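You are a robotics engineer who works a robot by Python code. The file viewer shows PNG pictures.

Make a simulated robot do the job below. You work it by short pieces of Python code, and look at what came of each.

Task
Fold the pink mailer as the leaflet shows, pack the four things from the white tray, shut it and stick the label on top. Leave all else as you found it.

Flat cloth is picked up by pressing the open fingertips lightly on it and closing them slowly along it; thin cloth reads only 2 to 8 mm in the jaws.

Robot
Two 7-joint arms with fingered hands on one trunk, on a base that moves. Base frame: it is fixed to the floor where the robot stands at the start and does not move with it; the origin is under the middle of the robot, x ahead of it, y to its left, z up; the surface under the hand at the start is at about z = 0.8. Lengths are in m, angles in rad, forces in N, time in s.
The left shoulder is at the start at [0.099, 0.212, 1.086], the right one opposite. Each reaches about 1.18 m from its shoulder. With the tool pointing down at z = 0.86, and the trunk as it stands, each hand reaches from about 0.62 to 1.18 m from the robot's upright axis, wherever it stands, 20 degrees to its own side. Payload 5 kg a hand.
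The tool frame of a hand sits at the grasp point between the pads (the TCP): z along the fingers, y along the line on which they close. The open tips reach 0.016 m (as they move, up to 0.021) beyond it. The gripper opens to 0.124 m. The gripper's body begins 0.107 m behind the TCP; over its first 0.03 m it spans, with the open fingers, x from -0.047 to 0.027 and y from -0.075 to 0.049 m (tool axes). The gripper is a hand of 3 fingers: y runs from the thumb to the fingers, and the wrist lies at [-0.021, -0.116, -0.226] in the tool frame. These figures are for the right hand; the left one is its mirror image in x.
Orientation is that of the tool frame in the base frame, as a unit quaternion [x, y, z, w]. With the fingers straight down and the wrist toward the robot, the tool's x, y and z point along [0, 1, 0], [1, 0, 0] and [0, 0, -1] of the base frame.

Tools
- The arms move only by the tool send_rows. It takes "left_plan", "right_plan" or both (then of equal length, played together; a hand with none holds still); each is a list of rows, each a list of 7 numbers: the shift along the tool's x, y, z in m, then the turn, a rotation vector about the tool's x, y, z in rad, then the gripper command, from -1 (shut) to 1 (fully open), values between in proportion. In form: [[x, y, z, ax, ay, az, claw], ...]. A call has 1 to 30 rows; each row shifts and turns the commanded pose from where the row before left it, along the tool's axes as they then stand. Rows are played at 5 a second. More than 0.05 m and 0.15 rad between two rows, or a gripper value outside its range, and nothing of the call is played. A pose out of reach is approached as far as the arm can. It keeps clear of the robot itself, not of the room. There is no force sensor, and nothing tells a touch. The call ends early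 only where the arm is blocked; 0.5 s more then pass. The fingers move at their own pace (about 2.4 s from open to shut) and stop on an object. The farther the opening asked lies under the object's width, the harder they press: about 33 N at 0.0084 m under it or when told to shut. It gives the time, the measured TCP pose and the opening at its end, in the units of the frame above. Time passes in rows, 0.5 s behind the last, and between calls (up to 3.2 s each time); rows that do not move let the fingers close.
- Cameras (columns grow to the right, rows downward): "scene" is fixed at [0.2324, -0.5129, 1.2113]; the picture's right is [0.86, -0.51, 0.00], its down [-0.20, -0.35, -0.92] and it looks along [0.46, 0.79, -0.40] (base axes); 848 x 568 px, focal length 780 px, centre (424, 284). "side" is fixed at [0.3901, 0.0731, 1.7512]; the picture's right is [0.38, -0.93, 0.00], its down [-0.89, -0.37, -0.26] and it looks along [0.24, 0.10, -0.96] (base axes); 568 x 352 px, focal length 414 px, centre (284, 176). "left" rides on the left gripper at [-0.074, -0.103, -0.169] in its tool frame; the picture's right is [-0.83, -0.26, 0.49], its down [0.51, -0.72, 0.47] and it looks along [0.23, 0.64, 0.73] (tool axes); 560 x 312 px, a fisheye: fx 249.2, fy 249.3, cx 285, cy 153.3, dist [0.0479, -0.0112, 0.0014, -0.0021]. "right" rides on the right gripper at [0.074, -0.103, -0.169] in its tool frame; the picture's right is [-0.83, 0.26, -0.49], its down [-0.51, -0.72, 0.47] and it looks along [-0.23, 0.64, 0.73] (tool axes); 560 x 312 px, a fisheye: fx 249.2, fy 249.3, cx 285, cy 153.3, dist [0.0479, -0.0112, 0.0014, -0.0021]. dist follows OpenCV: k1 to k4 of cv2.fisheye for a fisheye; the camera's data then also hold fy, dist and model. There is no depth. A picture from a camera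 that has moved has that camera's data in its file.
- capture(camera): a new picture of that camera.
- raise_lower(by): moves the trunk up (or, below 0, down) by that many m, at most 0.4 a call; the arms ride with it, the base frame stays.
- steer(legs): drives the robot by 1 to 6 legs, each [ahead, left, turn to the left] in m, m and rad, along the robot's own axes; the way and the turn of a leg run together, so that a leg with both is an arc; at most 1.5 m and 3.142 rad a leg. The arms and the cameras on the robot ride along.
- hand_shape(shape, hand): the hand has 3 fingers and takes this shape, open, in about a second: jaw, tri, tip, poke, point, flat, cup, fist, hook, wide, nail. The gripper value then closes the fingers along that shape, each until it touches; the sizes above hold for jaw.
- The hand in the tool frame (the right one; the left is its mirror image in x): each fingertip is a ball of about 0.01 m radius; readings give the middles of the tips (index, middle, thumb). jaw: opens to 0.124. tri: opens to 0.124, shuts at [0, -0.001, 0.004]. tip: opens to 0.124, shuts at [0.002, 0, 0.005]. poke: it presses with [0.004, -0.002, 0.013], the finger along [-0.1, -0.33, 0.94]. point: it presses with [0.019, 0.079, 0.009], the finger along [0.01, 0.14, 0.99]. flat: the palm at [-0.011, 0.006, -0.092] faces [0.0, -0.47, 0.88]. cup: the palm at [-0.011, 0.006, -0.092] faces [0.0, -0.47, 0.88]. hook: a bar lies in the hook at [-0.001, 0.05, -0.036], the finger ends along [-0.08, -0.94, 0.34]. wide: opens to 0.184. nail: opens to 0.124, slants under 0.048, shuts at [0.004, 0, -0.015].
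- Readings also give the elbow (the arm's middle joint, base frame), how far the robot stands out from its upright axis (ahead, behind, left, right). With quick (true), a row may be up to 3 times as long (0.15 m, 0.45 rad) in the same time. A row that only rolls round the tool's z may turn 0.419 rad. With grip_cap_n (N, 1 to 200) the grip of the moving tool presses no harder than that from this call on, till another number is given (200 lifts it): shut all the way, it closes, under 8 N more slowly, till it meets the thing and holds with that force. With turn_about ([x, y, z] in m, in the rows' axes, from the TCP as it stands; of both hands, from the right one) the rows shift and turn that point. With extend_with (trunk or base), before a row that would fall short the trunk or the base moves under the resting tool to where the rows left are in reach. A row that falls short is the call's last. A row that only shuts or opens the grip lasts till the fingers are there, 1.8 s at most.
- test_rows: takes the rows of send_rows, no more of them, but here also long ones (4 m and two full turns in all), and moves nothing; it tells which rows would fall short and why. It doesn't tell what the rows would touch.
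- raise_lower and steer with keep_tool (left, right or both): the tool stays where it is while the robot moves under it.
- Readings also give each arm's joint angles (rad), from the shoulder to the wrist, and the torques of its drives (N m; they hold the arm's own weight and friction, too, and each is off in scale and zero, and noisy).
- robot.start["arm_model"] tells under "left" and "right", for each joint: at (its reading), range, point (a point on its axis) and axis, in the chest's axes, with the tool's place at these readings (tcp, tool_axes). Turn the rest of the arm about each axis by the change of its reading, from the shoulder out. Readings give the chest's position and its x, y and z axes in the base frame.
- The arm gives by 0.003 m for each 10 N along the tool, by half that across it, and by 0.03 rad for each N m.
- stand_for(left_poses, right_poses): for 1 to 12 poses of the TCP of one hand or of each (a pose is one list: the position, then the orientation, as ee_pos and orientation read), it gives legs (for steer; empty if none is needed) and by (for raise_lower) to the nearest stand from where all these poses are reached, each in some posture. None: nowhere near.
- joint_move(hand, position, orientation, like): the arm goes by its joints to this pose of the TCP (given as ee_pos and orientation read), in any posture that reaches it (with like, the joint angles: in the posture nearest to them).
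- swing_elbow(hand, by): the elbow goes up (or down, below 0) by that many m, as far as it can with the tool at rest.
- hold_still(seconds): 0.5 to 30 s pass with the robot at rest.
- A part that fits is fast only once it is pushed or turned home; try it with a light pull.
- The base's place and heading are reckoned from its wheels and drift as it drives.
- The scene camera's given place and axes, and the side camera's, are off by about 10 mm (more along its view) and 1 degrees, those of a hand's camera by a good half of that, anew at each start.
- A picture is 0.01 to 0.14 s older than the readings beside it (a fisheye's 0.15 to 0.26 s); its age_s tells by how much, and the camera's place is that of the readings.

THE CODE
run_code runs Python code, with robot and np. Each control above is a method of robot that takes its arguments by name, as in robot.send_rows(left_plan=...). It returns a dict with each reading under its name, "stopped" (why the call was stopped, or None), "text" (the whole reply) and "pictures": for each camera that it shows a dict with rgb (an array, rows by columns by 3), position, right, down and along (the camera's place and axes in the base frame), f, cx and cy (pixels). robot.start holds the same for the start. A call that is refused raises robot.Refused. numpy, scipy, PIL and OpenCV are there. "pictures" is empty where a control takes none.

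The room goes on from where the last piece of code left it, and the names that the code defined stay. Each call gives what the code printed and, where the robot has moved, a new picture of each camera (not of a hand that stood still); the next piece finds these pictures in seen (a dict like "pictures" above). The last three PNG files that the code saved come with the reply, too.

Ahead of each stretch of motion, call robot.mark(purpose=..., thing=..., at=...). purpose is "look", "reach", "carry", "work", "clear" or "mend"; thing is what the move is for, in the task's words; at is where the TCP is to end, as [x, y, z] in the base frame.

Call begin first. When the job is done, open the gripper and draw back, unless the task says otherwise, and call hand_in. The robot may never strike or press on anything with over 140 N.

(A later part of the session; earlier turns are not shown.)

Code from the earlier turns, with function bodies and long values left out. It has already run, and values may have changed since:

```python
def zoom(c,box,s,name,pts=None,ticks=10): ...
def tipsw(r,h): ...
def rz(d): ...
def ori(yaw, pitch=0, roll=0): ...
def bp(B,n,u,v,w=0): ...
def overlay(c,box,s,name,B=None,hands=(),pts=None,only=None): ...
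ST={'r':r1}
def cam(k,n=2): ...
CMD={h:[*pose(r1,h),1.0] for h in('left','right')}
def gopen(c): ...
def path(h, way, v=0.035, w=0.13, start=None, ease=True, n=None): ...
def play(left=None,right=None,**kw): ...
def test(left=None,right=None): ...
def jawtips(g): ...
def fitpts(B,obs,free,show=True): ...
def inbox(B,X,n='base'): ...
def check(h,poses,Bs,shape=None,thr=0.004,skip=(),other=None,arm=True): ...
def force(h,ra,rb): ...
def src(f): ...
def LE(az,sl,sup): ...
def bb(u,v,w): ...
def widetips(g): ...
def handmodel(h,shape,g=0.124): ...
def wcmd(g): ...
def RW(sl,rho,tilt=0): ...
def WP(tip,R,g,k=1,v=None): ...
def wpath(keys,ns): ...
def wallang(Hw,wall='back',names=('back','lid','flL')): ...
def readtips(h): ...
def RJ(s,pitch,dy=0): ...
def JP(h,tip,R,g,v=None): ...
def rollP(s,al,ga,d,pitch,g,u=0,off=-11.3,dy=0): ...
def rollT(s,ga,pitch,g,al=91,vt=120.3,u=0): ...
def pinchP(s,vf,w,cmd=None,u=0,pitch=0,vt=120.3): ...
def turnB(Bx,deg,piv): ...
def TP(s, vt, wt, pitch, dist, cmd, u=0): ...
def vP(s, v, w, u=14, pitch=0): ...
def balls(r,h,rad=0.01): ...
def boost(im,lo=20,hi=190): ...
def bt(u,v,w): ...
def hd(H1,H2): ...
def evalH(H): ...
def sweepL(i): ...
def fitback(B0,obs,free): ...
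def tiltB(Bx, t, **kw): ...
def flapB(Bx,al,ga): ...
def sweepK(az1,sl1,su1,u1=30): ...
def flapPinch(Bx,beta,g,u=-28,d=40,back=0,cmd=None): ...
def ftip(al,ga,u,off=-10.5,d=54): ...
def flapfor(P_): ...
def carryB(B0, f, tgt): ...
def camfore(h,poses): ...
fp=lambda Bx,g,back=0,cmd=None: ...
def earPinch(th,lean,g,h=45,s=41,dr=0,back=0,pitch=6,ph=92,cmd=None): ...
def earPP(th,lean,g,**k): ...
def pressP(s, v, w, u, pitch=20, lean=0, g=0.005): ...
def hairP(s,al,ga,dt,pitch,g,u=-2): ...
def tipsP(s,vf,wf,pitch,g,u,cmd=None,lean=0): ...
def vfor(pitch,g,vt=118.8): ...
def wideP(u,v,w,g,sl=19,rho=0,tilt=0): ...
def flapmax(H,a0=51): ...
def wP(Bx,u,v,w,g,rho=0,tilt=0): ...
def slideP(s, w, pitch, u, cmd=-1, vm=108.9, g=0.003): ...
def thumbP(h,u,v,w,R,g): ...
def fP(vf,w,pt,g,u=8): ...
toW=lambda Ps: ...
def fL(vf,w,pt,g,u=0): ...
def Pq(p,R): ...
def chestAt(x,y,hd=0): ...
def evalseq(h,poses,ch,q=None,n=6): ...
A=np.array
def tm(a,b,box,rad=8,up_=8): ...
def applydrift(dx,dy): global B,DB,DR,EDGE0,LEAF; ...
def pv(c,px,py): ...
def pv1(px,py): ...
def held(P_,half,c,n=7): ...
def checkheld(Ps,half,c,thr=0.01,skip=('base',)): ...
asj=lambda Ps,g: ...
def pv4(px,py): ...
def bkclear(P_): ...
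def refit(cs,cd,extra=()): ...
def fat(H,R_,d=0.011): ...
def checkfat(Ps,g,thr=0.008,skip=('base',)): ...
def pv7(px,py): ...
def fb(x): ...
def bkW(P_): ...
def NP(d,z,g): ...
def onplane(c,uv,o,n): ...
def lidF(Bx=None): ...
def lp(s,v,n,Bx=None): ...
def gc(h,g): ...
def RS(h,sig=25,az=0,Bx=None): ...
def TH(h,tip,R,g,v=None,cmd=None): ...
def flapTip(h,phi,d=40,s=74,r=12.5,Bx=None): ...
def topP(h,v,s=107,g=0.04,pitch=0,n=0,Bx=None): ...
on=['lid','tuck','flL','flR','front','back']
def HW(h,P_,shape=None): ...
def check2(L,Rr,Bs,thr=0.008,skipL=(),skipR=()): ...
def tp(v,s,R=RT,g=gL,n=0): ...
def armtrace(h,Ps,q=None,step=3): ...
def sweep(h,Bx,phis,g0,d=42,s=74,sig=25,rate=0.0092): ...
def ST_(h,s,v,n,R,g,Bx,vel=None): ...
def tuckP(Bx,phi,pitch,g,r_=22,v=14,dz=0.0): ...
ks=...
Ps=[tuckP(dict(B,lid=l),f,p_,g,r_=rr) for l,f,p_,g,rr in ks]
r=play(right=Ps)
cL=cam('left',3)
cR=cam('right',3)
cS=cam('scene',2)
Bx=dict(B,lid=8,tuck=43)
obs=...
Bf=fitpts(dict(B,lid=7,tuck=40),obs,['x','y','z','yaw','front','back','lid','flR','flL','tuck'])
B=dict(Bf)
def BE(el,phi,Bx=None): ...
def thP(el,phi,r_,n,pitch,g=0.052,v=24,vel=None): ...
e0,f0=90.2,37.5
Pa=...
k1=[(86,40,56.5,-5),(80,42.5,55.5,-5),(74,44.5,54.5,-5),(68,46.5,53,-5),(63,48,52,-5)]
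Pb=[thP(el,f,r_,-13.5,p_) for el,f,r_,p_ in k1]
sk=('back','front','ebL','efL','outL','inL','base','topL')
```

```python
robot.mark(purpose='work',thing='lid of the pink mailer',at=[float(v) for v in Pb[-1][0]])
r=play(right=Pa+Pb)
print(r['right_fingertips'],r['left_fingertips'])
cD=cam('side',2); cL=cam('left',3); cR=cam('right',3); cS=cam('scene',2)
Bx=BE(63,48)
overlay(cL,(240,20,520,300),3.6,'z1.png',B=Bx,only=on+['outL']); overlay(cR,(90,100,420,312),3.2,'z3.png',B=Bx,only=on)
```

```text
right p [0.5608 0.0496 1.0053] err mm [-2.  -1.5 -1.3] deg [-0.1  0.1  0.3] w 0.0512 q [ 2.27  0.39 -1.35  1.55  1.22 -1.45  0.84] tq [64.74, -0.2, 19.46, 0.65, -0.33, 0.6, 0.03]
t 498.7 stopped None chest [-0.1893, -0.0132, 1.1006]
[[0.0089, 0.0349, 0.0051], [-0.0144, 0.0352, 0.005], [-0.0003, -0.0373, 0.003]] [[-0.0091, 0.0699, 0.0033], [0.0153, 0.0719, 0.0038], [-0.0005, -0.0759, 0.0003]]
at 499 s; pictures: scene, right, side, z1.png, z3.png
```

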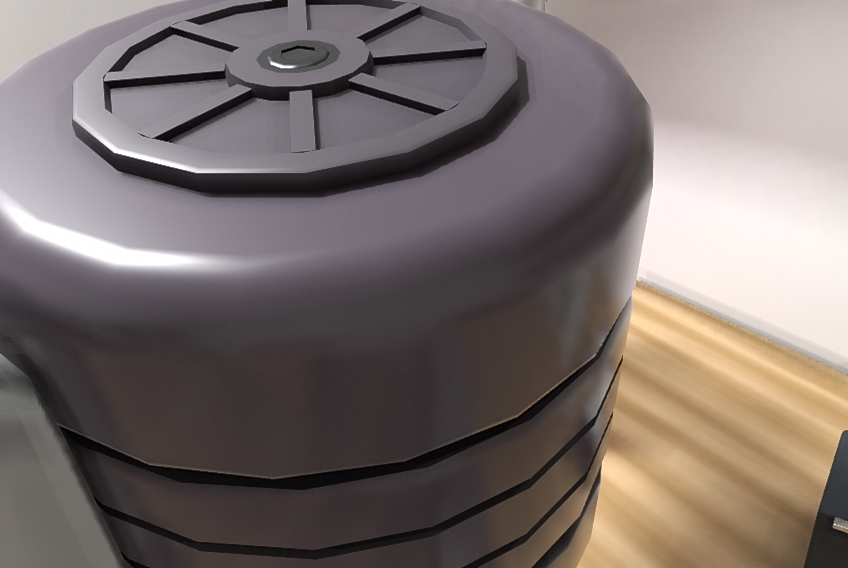

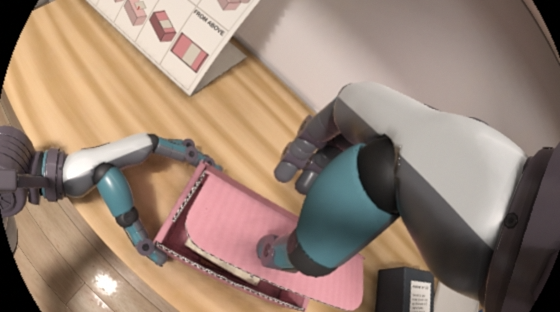

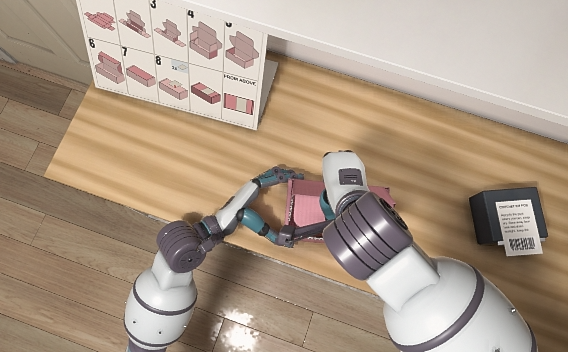

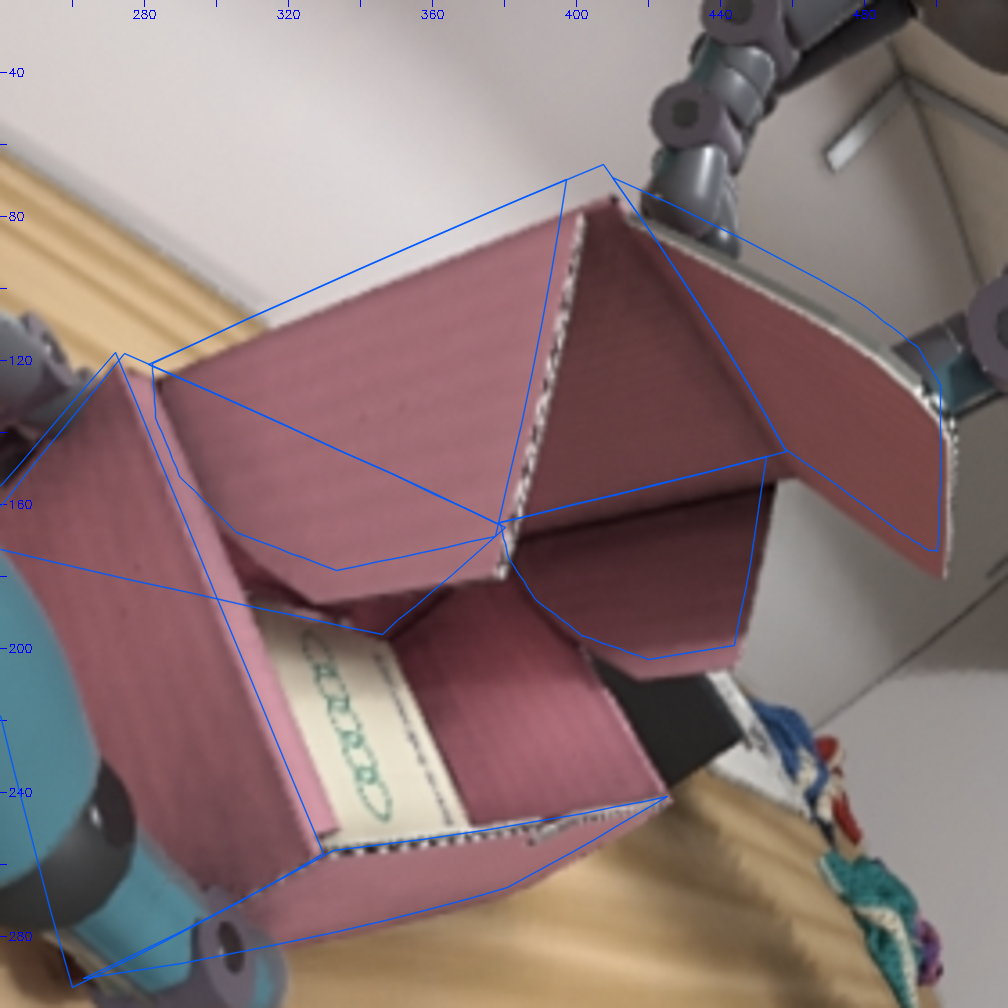

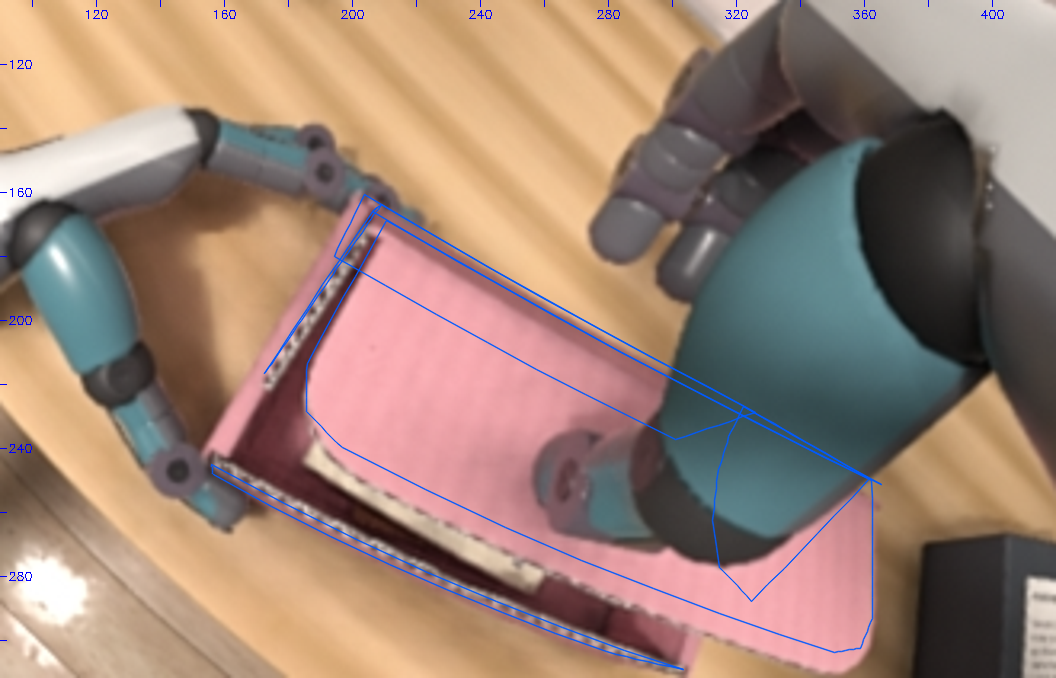

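```python
obs=[(cL,'lid',(253.5,96.7),(410,75.5)),(cL,'flL',(224,160.5),(379.5,180.5)),(cL,'flR',(224,-160.5),(444.5,204)),(cL,'lid',(253.5,-96.7),(460,152)),(cL,'tuck',(316,-87),(502,180)),(cL,'front',(-134.5,105),(329.5,257.5)),(cL,'front',(-134.5,-105),(425.5,242.5)),(cL,'outL',(63,182),(272.5,121)),(cR,'tuck',(316,-87),(358,308)),(cR,'tuck',(316,87),(190,238)),(cR,'flL',(224,160.5),(173,220.5)),(cR,'front',(-134.5,105),(156.5,242)),(cR,'outL',(63,182),(203,159.5))]
Bx=fitpts(BE(60,47),obs,['x','y','z','yaw','back','lid','flR','flL','tuck'])
print('el',180-Bx['back']-Bx['lid'],inbox(Bx,tipsw(r,'right'),'tuck')-[253.5,0,0])
Bx2=fitpts(BE(60,47),obs,['lid','flR','flL','tuck']); print('el',180-Bx2['back']-Bx2['lid'],inbox(Bx2,tipsw(r,'right'),'tuck')-[253.5,0,0])
print(inbox(Bx,bp(Bx,'lid',134.7,0)),inbox(Bx,bp(Bx,'front',-134.5,0)))
zoom(cL,(270,110,430,270),6,'z1.png')
```

```text
{'x': 0.5709, 'y': 0.0246, 'z': 0.7962, 'yaw': 16.6, 'back': 92.8, 'lid': 24.1, 'flR': 100.0, 'flL': 84.8, 'tuck': 46.4} res [0.6 1.1 0.6 0.2 2.6 1.8 1.6 0.3 1.4 4.4 2.1 3.9 2.5]
el 63.11880938110511 [[-20.1466  36.2934 -28.6375]
 [-20.789   13.0018 -28.921 ]
 [ 50.8313  25.9012 -16.1461]]
{'lid': 33.0, 'flR': 75.7, 'flL': 89.7, 'tuck': 41.6} res [0.9 3.8 0.8 1.4 3.8 3.2 1.4 3.3 1.  8.4 2.9 2.9 2. ]
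el 59.46448406506723 [[-20.3214  32.2544 -29.4232]
 [-20.6863   8.9561 -29.631 ]
 [ 50.5297  22.7413 -15.5842]]
[57.7612  0.     73.3146] [-62.5155  -0.      73.1899]
at 499 s; pictures: z1.png
```

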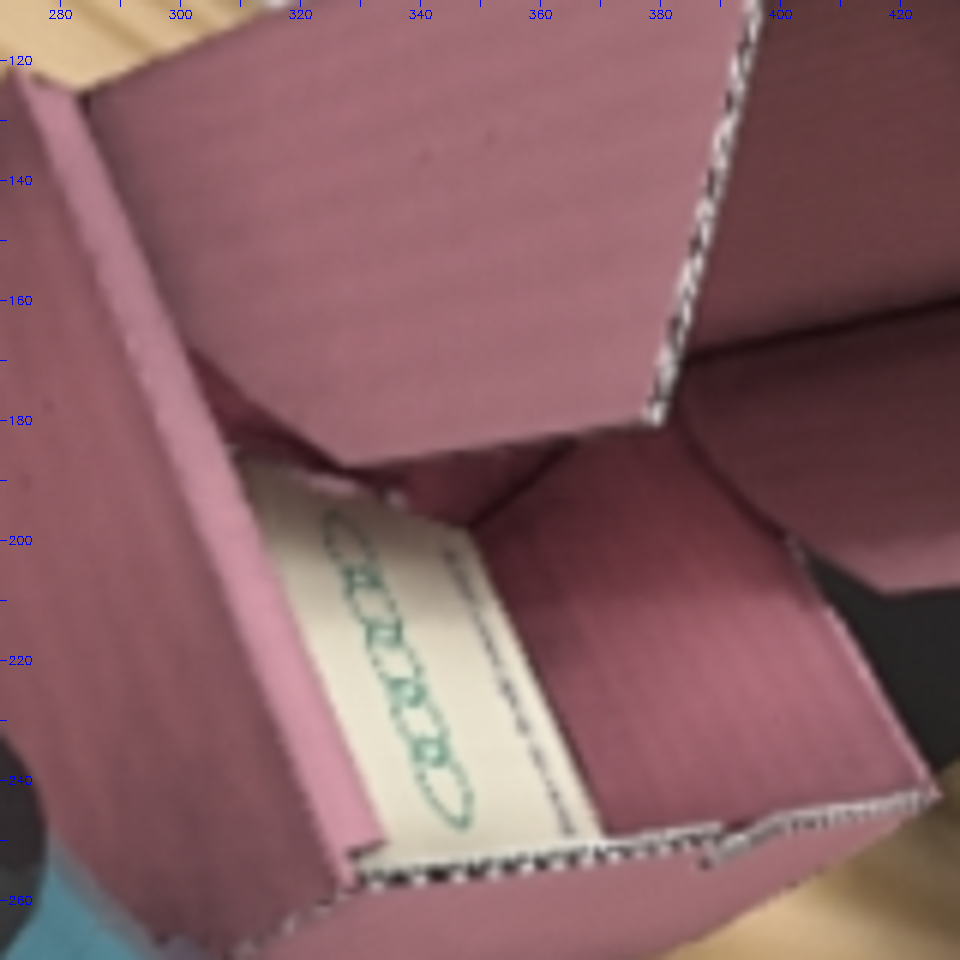

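```python
B=dict(Bx,x=0.5702,y=0.026,z=0.798,yaw=16.9,back=90.7,flR=94,flL=87); uu=rz(B['yaw'])@A([1,0,0]); vv=rz(B['yaw'])@A([0,1,0])
Bx=fitpts(BE(62,45),obs,['lid','tuck']); print('el',180-Bx['back']-Bx['lid'],inbox(Bx,tipsw(r,'right'),'tuck')[2]-[253.5,0,0])
k2=[(58,48.5,50,-15.5,-5),(52.5,55,48.5,-15,-4),(48,63,47,-14,-2),(45,73,45.5,-13.5,2),(43,84,44,-13,7),(41.5,95,42.5,-12.5,13),(40.5,104,41,-12.5,19),(39.5,111,39.5,-12.5,24)]
Pc=[thP(el,f,r_,n,p_) for el,f,r_,n,p_ in k2]
print(np.round((Pc[0][0]-CMD['right'][0])*1000,1))
check2(None,Pc,[BE(k[0],k[1]) for k in k2],thr=0.008,skipL=sk)
robot.mark(purpose='work',thing='tuck of the pink mailer',at=[float(v) for v in Pc[-1][0]])
r=play(right=Pc)
print(r['right_fingertips'],r['left_fingertips'])
cD=cam('side',2); cL=cam('left',3); cR=cam('right',3); cS=cam('scene',2)
Bx=BE(39.5,111)
overlay(cL,(250,80,500,300),4,'z1.png',B=Bx,only=on+['outL']); overlay(cR,(110,90,420,312),3.3,'z3.png',B=Bx,only=on)
```

```text
{'lid': 27.6, 'tuck': 44.7} res [0.9 0.9 0.9 0.7 2.8 2.6 0.8 1.6 1.  6.  2.4 3.2 1.6]
el 61.65219815165853 [ 50.314   24.5614 -15.6463]
[-11.6  -5.7  -9.7]
left 8 {}
   q range [ 0.93  0.27  0.01  1.9   0.94 -1.03  0.85] [ 0.93  0.27  0.02  1.9   0.94 -1.02  0.85]
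right 8 {'thumb/tuck': (1.0, 5), 'index/lid': (0.9, 4), 'middle/lid': (1.7, 4)}
   q range [ 2.07  0.41 -1.42  1.6   0.54 -1.45  0.87] [ 2.26  0.58 -1.35  1.98  1.2  -1.22  1.22]
camfore 112 112
right p [0.5384 0.0426 0.9327] err mm [-1.7  0.7  0.3] deg [-0.1  0.3  0.1] w 0.0503 q [ 2.08  0.58 -1.43  1.99  0.55 -1.22  1.22] tq [56.22, 0.85, 20.21, -0.05, -0.88, 0.85, 0.25]
t 500.9 stopped None chest [-0.1894, -0.0133, 1.1007]
[[0.0089, 0.0349, 0.0051], [-0.0144, 0.0352, 0.005], [-0.0006, -0.0338, 0.0024]] [[-0.0092, 0.0721, 0.0027], [0.0153, 0.0719, 0.0038], [-0.0003, -0.0744, -0.0002]]
at 501 s; pictures: scene, right, side, z1.png, z3.png
```

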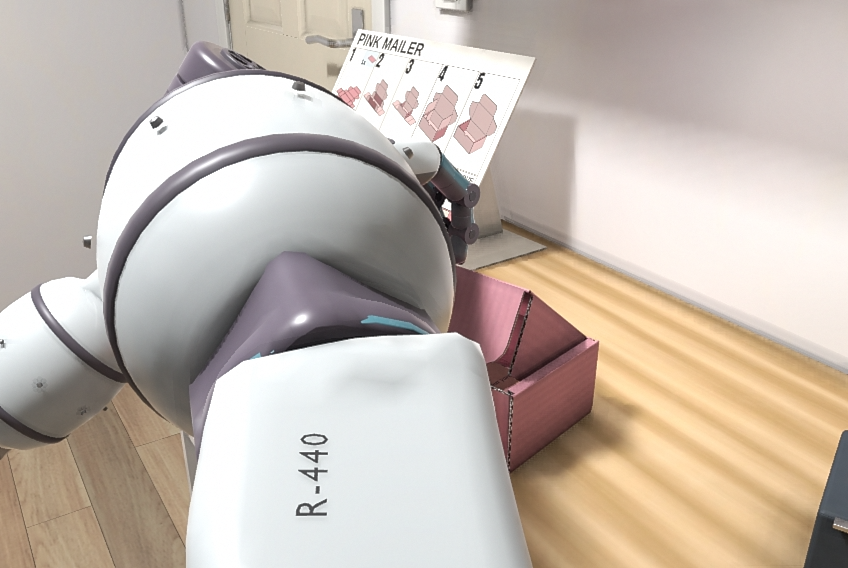

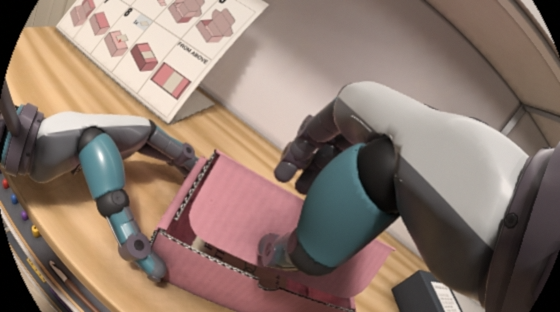

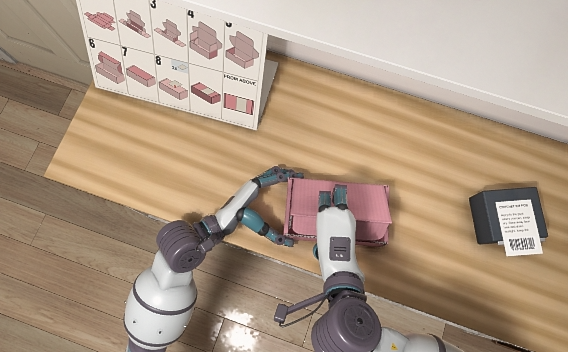

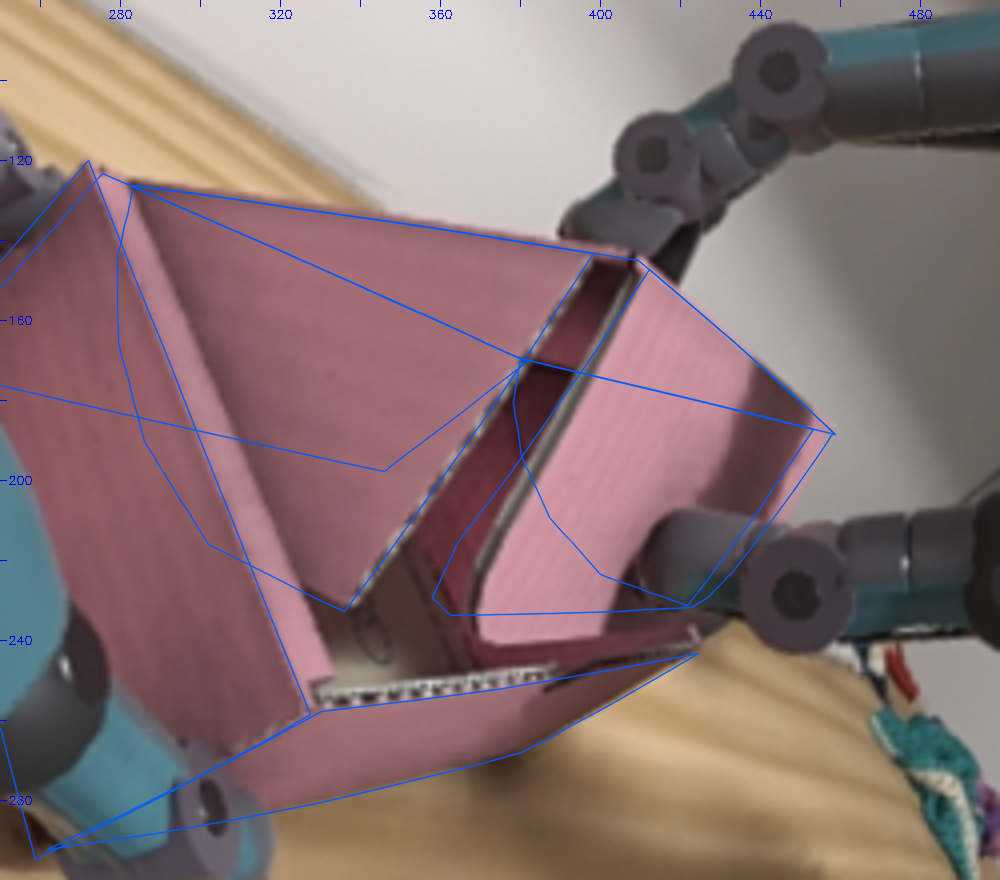

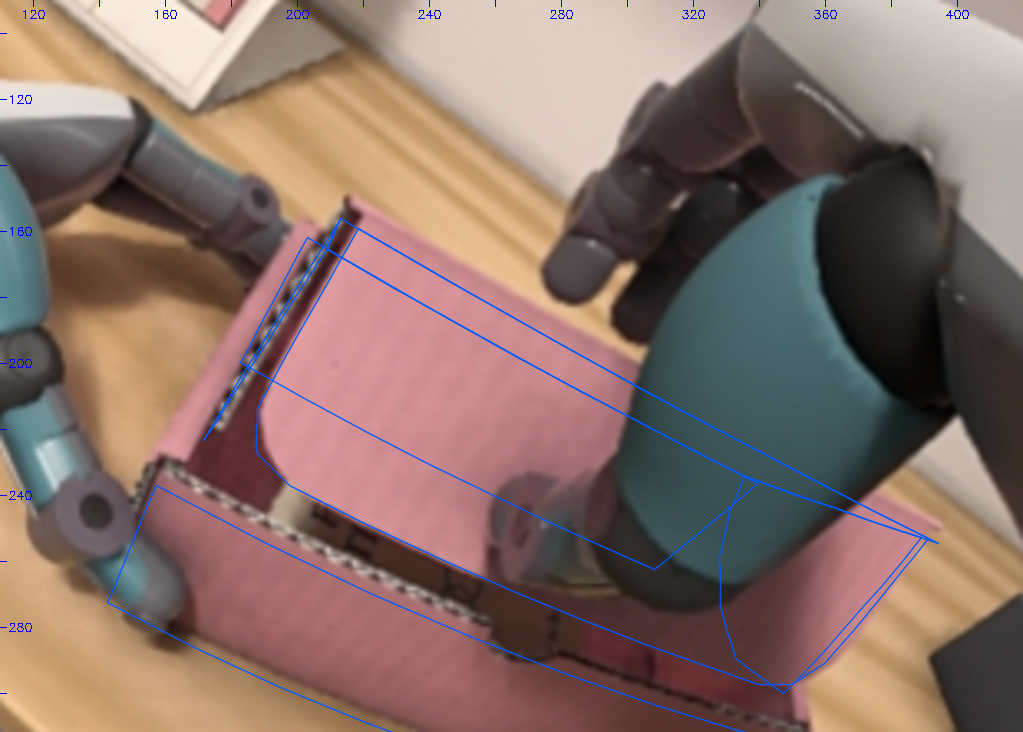

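```python
obs=[(cL,'lid',(253.5,96.7),(409.5,143.5)),(cL,'flL',(224,160.5),(336.5,232)),(cL,'tuck',(316,87),(370,238)),(cL,'front',(-134.5,105),(329,254.5)),(cL,'front',(-134.5,-105),(424.5,241.5)),(cL,'outL',(63,182),(273.5,121.5)),(cL,'outL',(-63,182),(327,257)),
(cR,'lid',(253.5,96.7),(215.5,150)),(cR,'flL',(224,160.5),(176.5,220)),(cR,'front',(-134.5,105),(159,229)),(cR,'outL',(63,182),(202,156)),(cR,'lid',(253.5,-96.7),(395,249.5)),(cR,'tuck',(316,87),(191,232)),
(cS,'base',(61.3,-108.5),(592,412)),(cS,'back',(134.7,-105),(596,339.5)),(cS,'lid',(253.5,-96.7),(531,291)),(cS,'front',(-134.5,-105),(509,391)),(cS,'base',(-61.3,-108.5),(510,471))]
Bx=fitpts(BE(40,106),obs,['x','y','z','yaw','front','back','lid','flL','tuck'])
print('el',180-Bx['back']-Bx['lid'],inbox(Bx,tipsw(r,'right'),'tuck')[2]-[253.5,0,0],inbox(Bx,tipsw(r,'right'),'lid')[:2]-[134.7,0,0])
print('hinge',inbox(Bx,bp(Bx,'lid',134.7,0)),'front top',inbox(Bx,bp(Bx,'front',-134.5,0)),'tip',inbox(Bx,bp(Bx,'tuck',320,0)),'thumb',inbox(Bx,tipsw(r,'right'))[2])
overlay(cL,(250,80,500,300),4,'z1.png',B=Bx,only=on+['outL']); overlay(cS,(440,250,620,490),4,'z2.png',B=Bx,only=on+['outR']); zoom(cD,(270,165,410,260),7,'z3.png')
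```

```text
{'x': 0.5714, 'y': 0.0277, 'z': 0.8008, 'yaw': 17.6, 'front': 90.7, 'back': 89.3, 'lid': 51.9, 'flL': 89.1, 'tuck': 99.7} res [2.7 3.5 2.  3.4 2.7 5.  3.2 3.2 2.4 3.6 1.3 1.4 5.5 1.9 1.9 2.5 5.  3.3]
el 38.83464887724367 [40.7538 23.8866 -7.8271] [[ 85.4627  32.7754 -18.2649]
 [ 85.5855   9.4742 -18.4373]]
hinge [62.2318  0.     73.3941] front top [-60.4662   0.      73.1953] tip [-62.6617  -0.      89.7914] thumb [-56.9742  23.8866 116.0932]
at 501 s; pictures: z1.png, z2.png, z3.png
```

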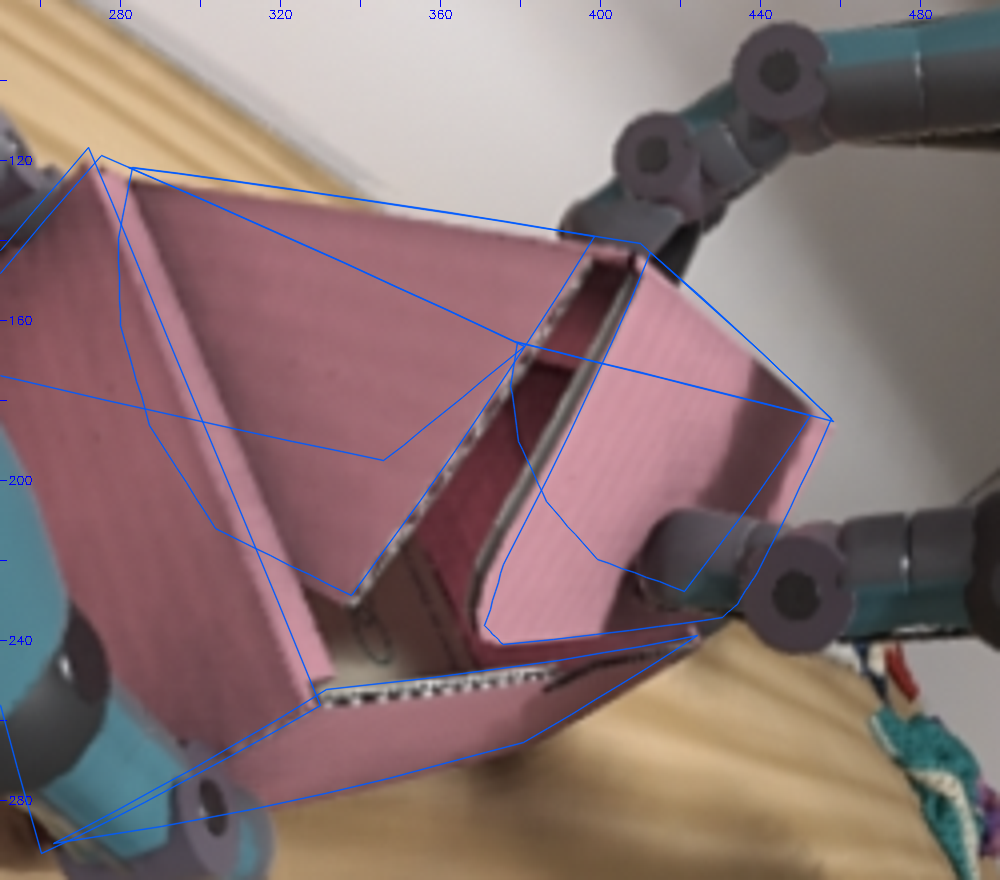

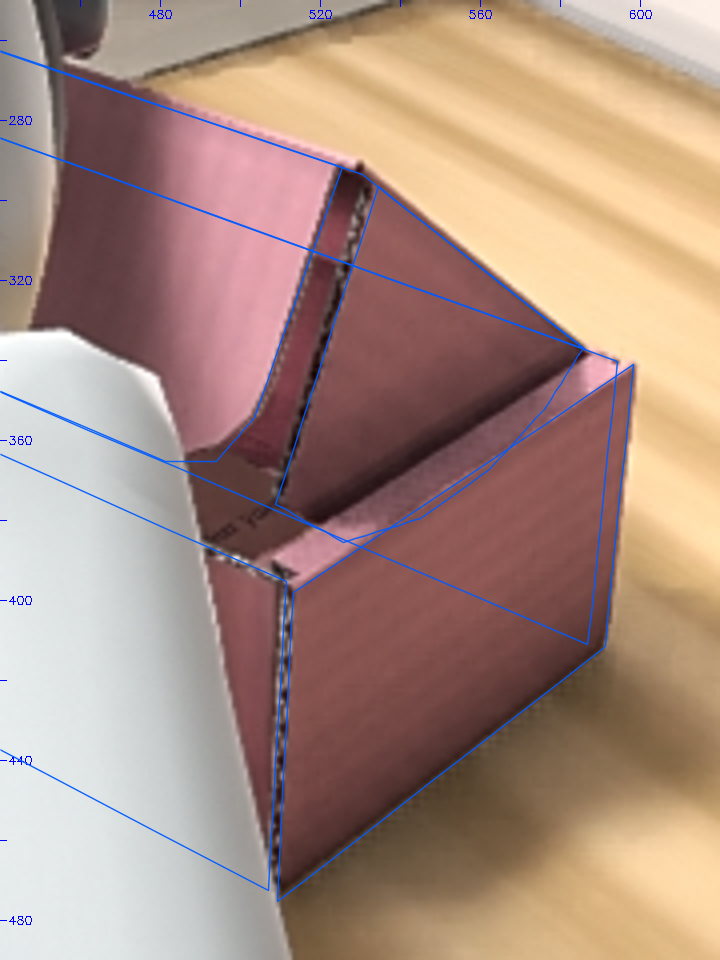

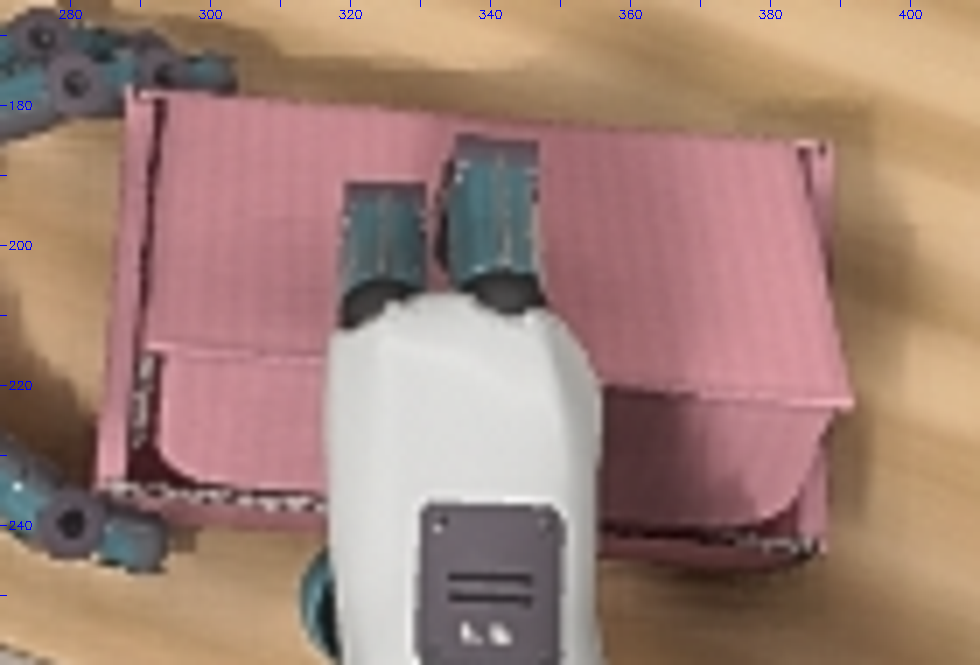

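```python
B=dict(Bx); uu=rz(B['yaw'])@A([1,0,0]); vv=rz(B['yaw'])@A([0,1,0])
off=CMD['right'][0]-thP(38.8,99.7,40.7,-7.8,24)[0]; print(off*1000)
def thQ(*a,**k):
    P_=thP(*a,**k); return (P_[0]+off,)+P_[1:]
k3=[(38.8,105.5,40.5,-7.8,22.5),(38,111,40,-7.8,21.5),(37,112,39.8,-7.8,21.5)]
Pd=[thQ(*k) for k in k3]
r=play(right=Pd)
print(r['right_fingertips'],r['left_fingertips'])
cD=cam('side',2); cL=cam('left',3); cR=cam('right',3); cS=cam('scene',2)
Bx=BE(37,112)
overlay(cL,(250,80,500,300),4,'z1.png',B=Bx,only=on+['outL']); overlay(cS,(440,250,620,490),4,'z2.png',B=Bx,only=on+['outR']); zoom(cD,(270,165,410,260),7,'z3.png')
```

```text
[ 0.2065 -0.9254 -3.431 ]
right p [0.5448 0.044  0.9244] err mm [-2.3 -0.1  1. ] deg [-0.2  0.4  0.1] w 0.0519 q [ 2.1   0.57 -1.44  1.94  0.61 -1.2   1.19] tq [56.6, -0.47, 18.32, 0.45, -0.96, 0.88, 0.17]
t 502.1 stopped None chest [-0.1892, -0.0133, 1.0981]
[[0.0089, 0.0349, 0.0051], [-0.0144, 0.0352, 0.005], [-0.0005, -0.0372, 0.0027]] [[-0.0092, 0.0721, 0.0027], [0.0153, 0.0719, 0.0038], [0.0003, -0.0736, 0.0002]]
at 502 s; pictures: scene, right, side, z1.png, z2.png, z3.png
```

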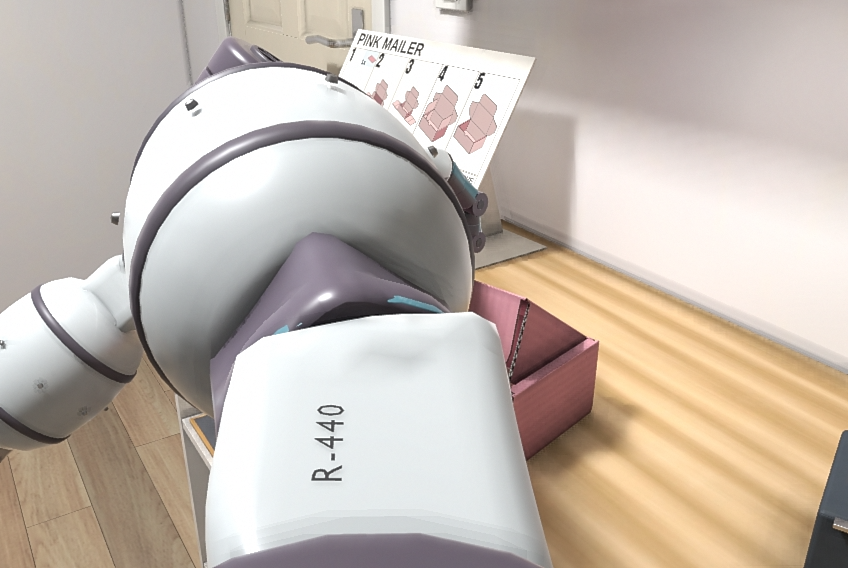

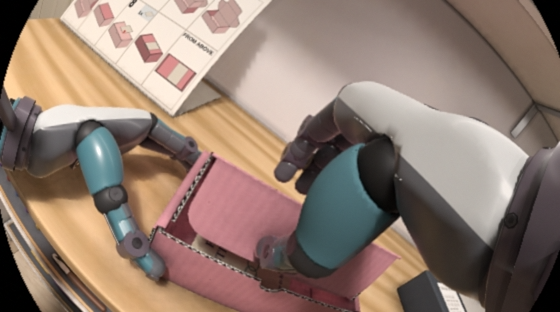

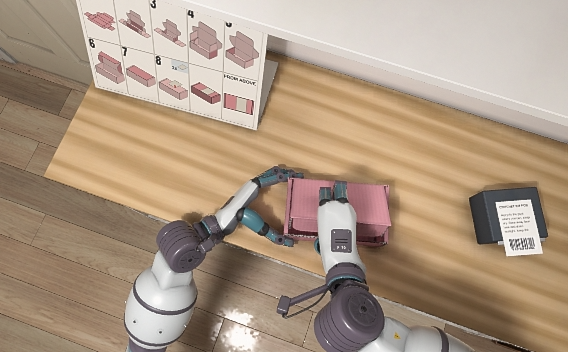

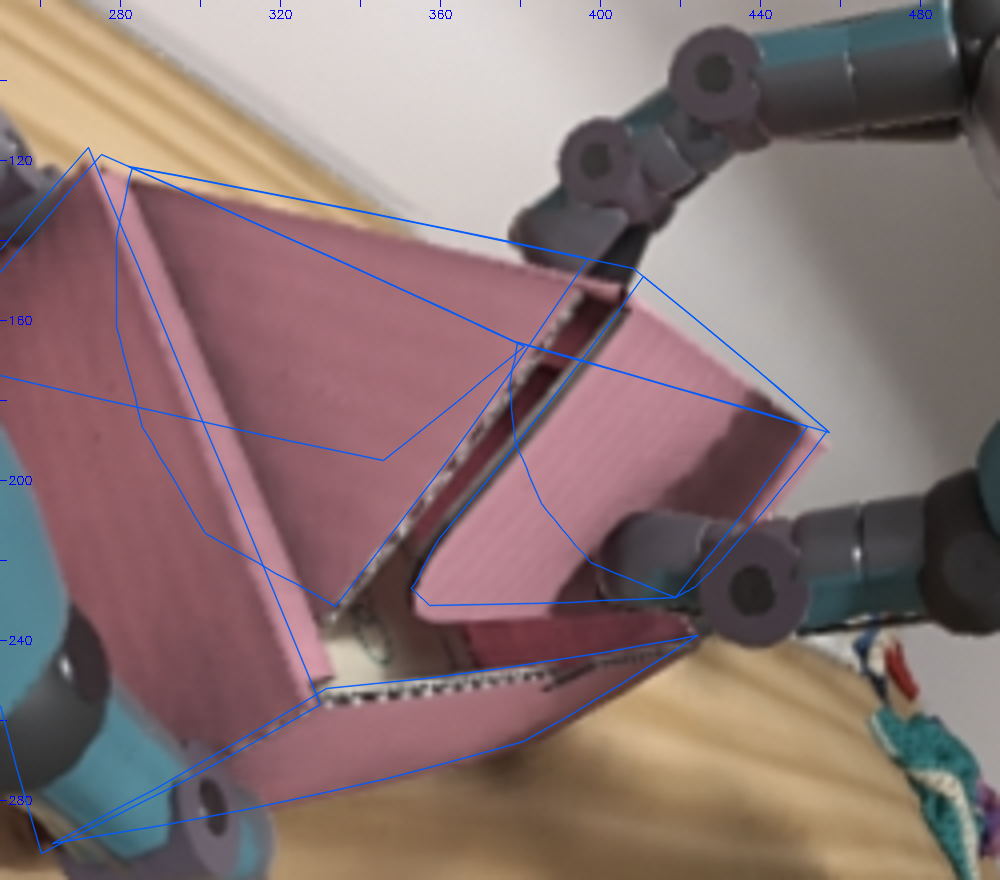

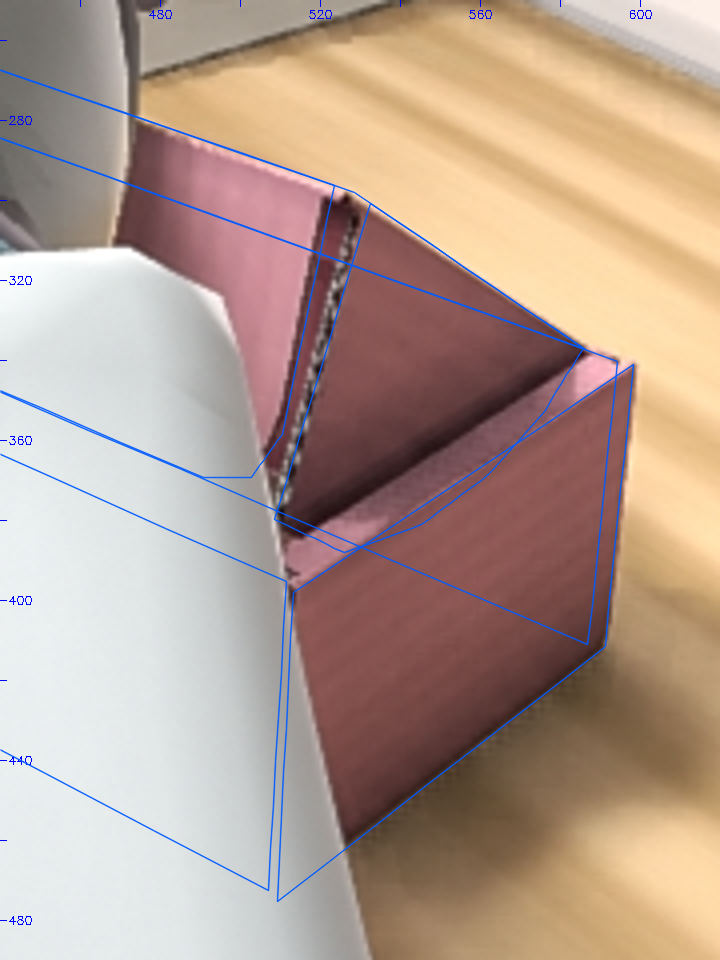

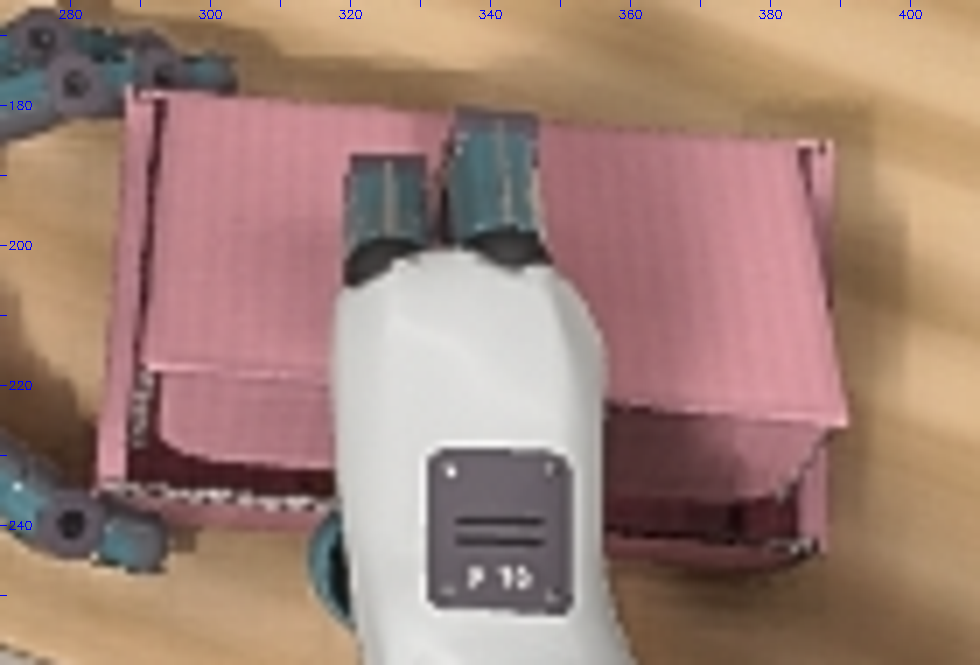

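```python
cs={k:cam(k,None) if False else None for k in []}
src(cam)
for k in ['scene','side','right','left']:
    cs[k]=robot.capture(camera=k)['pictures'][k]
Bx=BE(35.7,111)
overlay(cs['scene'],(330,150,730,450),2.4,'a.png',B=Bx,only=on)
overlay(cs['right'],(0,0,560,312),2,'b.png',B=Bx,only=on)
overlay(cs['left'],(0,0,560,312),2,'c.png',B=Bx,only=on)
print(off, CMD['right'][0], tipsw(ST['r'],'right'))
print(inbox(B,tipsw(ST['r'],'right')))
```

```text
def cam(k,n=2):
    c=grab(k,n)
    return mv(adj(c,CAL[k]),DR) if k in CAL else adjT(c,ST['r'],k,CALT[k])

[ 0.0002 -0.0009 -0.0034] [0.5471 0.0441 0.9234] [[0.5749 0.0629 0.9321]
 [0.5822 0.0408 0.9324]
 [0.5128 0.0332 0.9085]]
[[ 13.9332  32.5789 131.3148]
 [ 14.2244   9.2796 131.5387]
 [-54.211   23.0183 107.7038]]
at 502 s; pictures: a.png, b.png, c.png
```

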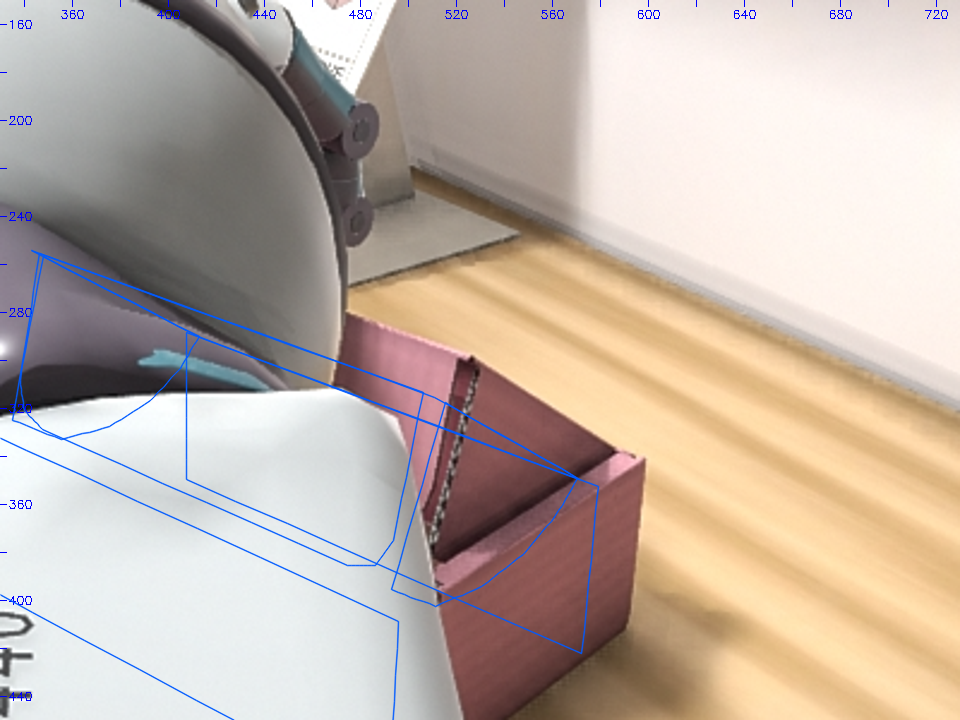

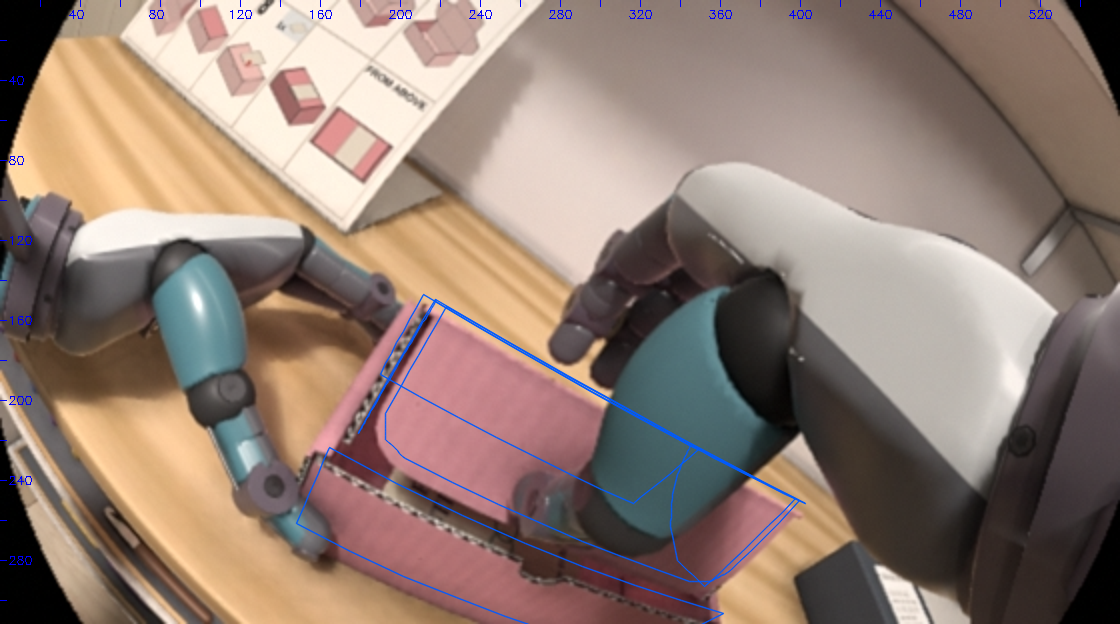

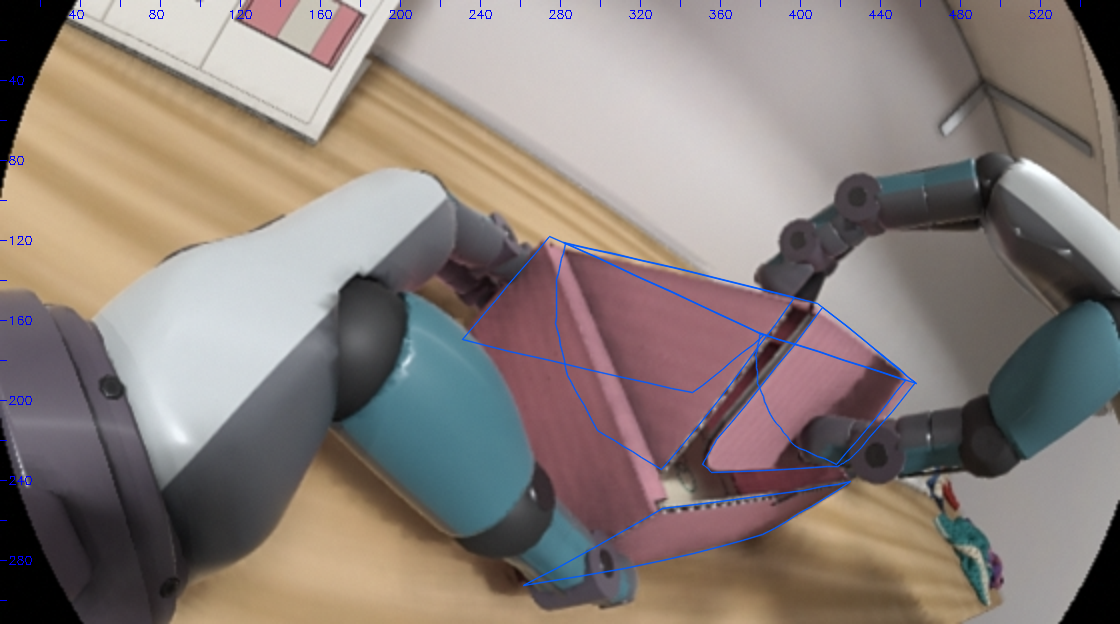

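```python
def tipsP(P_,h='right'):
    t=jawtips(gopen(P_[2])); return P_[0]+t@P_[1].T
for el,phi,r_,n,pt,g in [(37,112,39.8,-7.8,21.5,.052),(34,112,39.5,-7.8,20,.052),(31,112,39,-7.8,18,.052),(28,112,38,-7.8,16,.052),(26,112,37,-7.8,14,.052),(31,112,39,-7.8,22,.052),(28,112,38,-7.8,24,.052)]:
    P_=thQ(el,phi,r_,n,pt,g); T=tipsP(P_)-off; Bx=BE(el-1,phi-1)
    print(el,pt,'fingers lid',np.round(inbox(Bx,T[:2].mean(0),'lid')-[134.7,0,0],1),'thumb',np.round(inbox(B,T[2]),1),'edge',np.round(inbox(B,bp(Bx,'tuck',320,0,0)),1))
    check('right',[P_],Bx,thr=0.006)
print(gopen(CMD['right'][2]),ST['r']['right_grip_width'])
```

```text
37 21.5 fingers lid [ 72.6  20.  -23. ] thumb [-50.5  24.  108.5] edge [-51.1   0.   79. ]
right 1 {'thumb/tuck': (-5.3, 0)}
   q range [ 2.1   0.57 -1.44  1.94  0.6  -1.19  1.19] [ 2.1   0.57 -1.44  1.94  0.6  -1.19  1.19]
34 20 fingers lid [ 68.  20. -20.] thumb [-52.1  24.  102.8] edge [-51.2  -0.   73.1]
right 1 {'index/lid': (5.2, 0), 'middle/lid': (5.9, 0), 'thumb/tuck': (-5.1, 0)}
   q range [ 2.1   0.57 -1.44  1.93  0.62 -1.2   1.18] [ 2.1   0.57 -1.44  1.93  0.62 -1.2   1.18]
31 18 fingers lid [ 63.3  20.  -16.4] thumb [-53.4  24.   97.3] edge [-51.1   0.   67.1]
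right 1 {'index/lid': (1.5, 0), 'middle/lid': (2.2, 0), 'thumb/tuck': (-4.9, 0)}
   q range [ 2.1   0.56 -1.45  1.92  0.66 -1.2   1.17] [ 2.1   0.56 -1.45  1.92  0.66 -1.2   1.17]
28 16 fingers lid [ 59.2  20.  -12.9] thumb [-54.4  24.   92.2] edge [-50.6   0.   61.2]
right 1 {'index/lid': (-2.0, 0), 'middle/lid': (-1.4, 0), 'thumb/front': (5.2, 0), 'thumb/tuck': (-4.7, 0)}
   q range [ 2.1   0.55 -1.45  1.9   0.7  -1.21  1.15] [ 2.1   0.55 -1.45  1.9   0.7  -1.21  1.15]
26 14 fingers lid [ 56.3  20.  -10. ] thumb [-54.9  24.   89.1] edge [-50.1   0.   57.3]
right 1 {'index/lid': (-5.0, 0), 'middle/lid': (-4.3, 0), 'thumb/front': (2.1, 0), 'thumb/lid': (5.0, 0), 'thumb/tuck': (-4.6, 0)}
   q range [ 2.11  0.54 -1.45  1.88  0.73 -1.22  1.13] [ 2.11  0.54 -1.45  1.88  0.73 -1.22  1.13]
31 22 fingers lid [ 67.2  20.  -19.7] thumb [-53.4  24.   97.3] edge [-51.1   0.   67.1]
right 1 {'index/lid': (4.8, 0), 'middle/lid': (5.5, 0), 'thumb/tuck': (-4.9, 0)}
   q range [ 2.08  0.57 -1.45  1.96  0.56 -1.19  1.21] [ 2.08  0.57 -1.45  1.96  0.56 -1.19  1.21]
28 24 fingers lid [ 66.6  20.  -19.8] thumb [-54.4  24.   92.2] edge [-50.6   0.   61.2]
right 1 {'index/lid': (4.9, 0), 'middle/lid': (5.6, 0), 'thumb/front': (5.2, 0), 'thumb/tuck': (-4.7, 0)}
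   q range [ 2.06  0.58 -1.45  1.97  0.51 -1.18  1.23] [ 2.06  0.58 -1.45  1.97  0.51 -1.18  1.23]
0.052 0.0519
at 502 s; pictures: none, as the robot has not moved
```

```python
way=[thQ(34,112,39.5,-7.8,20.5),thQ(31,112,39,-7.8,19.5),thQ(28,111.5,38,-7.8,18)]
Rr=path('right',way,v=0.004)
Bs=[BE(36-9*(i+1)/len(Rr),111) for i in range(len(Rr))]
check2(None,Rr,Bs,thr=0.005,skipL=sk)
r0=ST['r']
robot.mark(purpose='work',thing='pink mailer: tuck flap into the box',at=list(map(float,way[-1][0])))
r=play(right=Rr)
print(force('right',r0,r),force('left',r0,r))
print(inbox(B,tipsw(r,'right')))
cs={k:cam(k) for k in ['scene','side','right','left']}
Bx=BE(27,110.5)
overlay(cs['scene'],(400,230,700,480),3,'a.png',B=Bx,only=on)
overlay(cs['right'],(100,100,440,312),3,'b.png',B=Bx,only=on)
overlay(cs['left'],(200,80,540,312),3,'c.png',B=Bx,only=on)
```

```text
left 6 {}
   q range [ 0.94  0.27  0.01  1.9   0.94 -1.03  0.85] [ 0.94  0.27  0.02  1.9   0.94 -1.03  0.86]
right 6 {'thumb/tuck': (-5.3, 0), 'index/lid': (-0.3, 5), 'middle/lid': (0.4, 5)}
   q range [ 2.09  0.56 -1.45  1.92  0.6  -1.2   1.17] [ 2.1   0.57 -1.44  1.94  0.65 -1.19  1.19]
camfore 112 112
right p [0.5407 0.043  0.9077] err mm [-3.3 -0.2  2.5] deg [ 0.2 -0.2  0.3] w 0.0521 q [ 2.09  0.56 -1.44  1.93  0.65 -1.2   1.17] tq [54.45, 0.47, 17.75, 1.43, -0.76, 0.45, 0.11]
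t 503.7 stopped None chest [-0.1893, -0.0132, 1.0981]
[1.7 1.7 0.6] [-0.9  0.5 -0.1]
[[ 10.0242  32.9708 112.972 ]
 [ 11.2095   9.0754 113.5592]
 [-59.1911  24.6307  92.1255]]
at 504 s; pictures: scene, right, side, a.png, b.png, c.png
```

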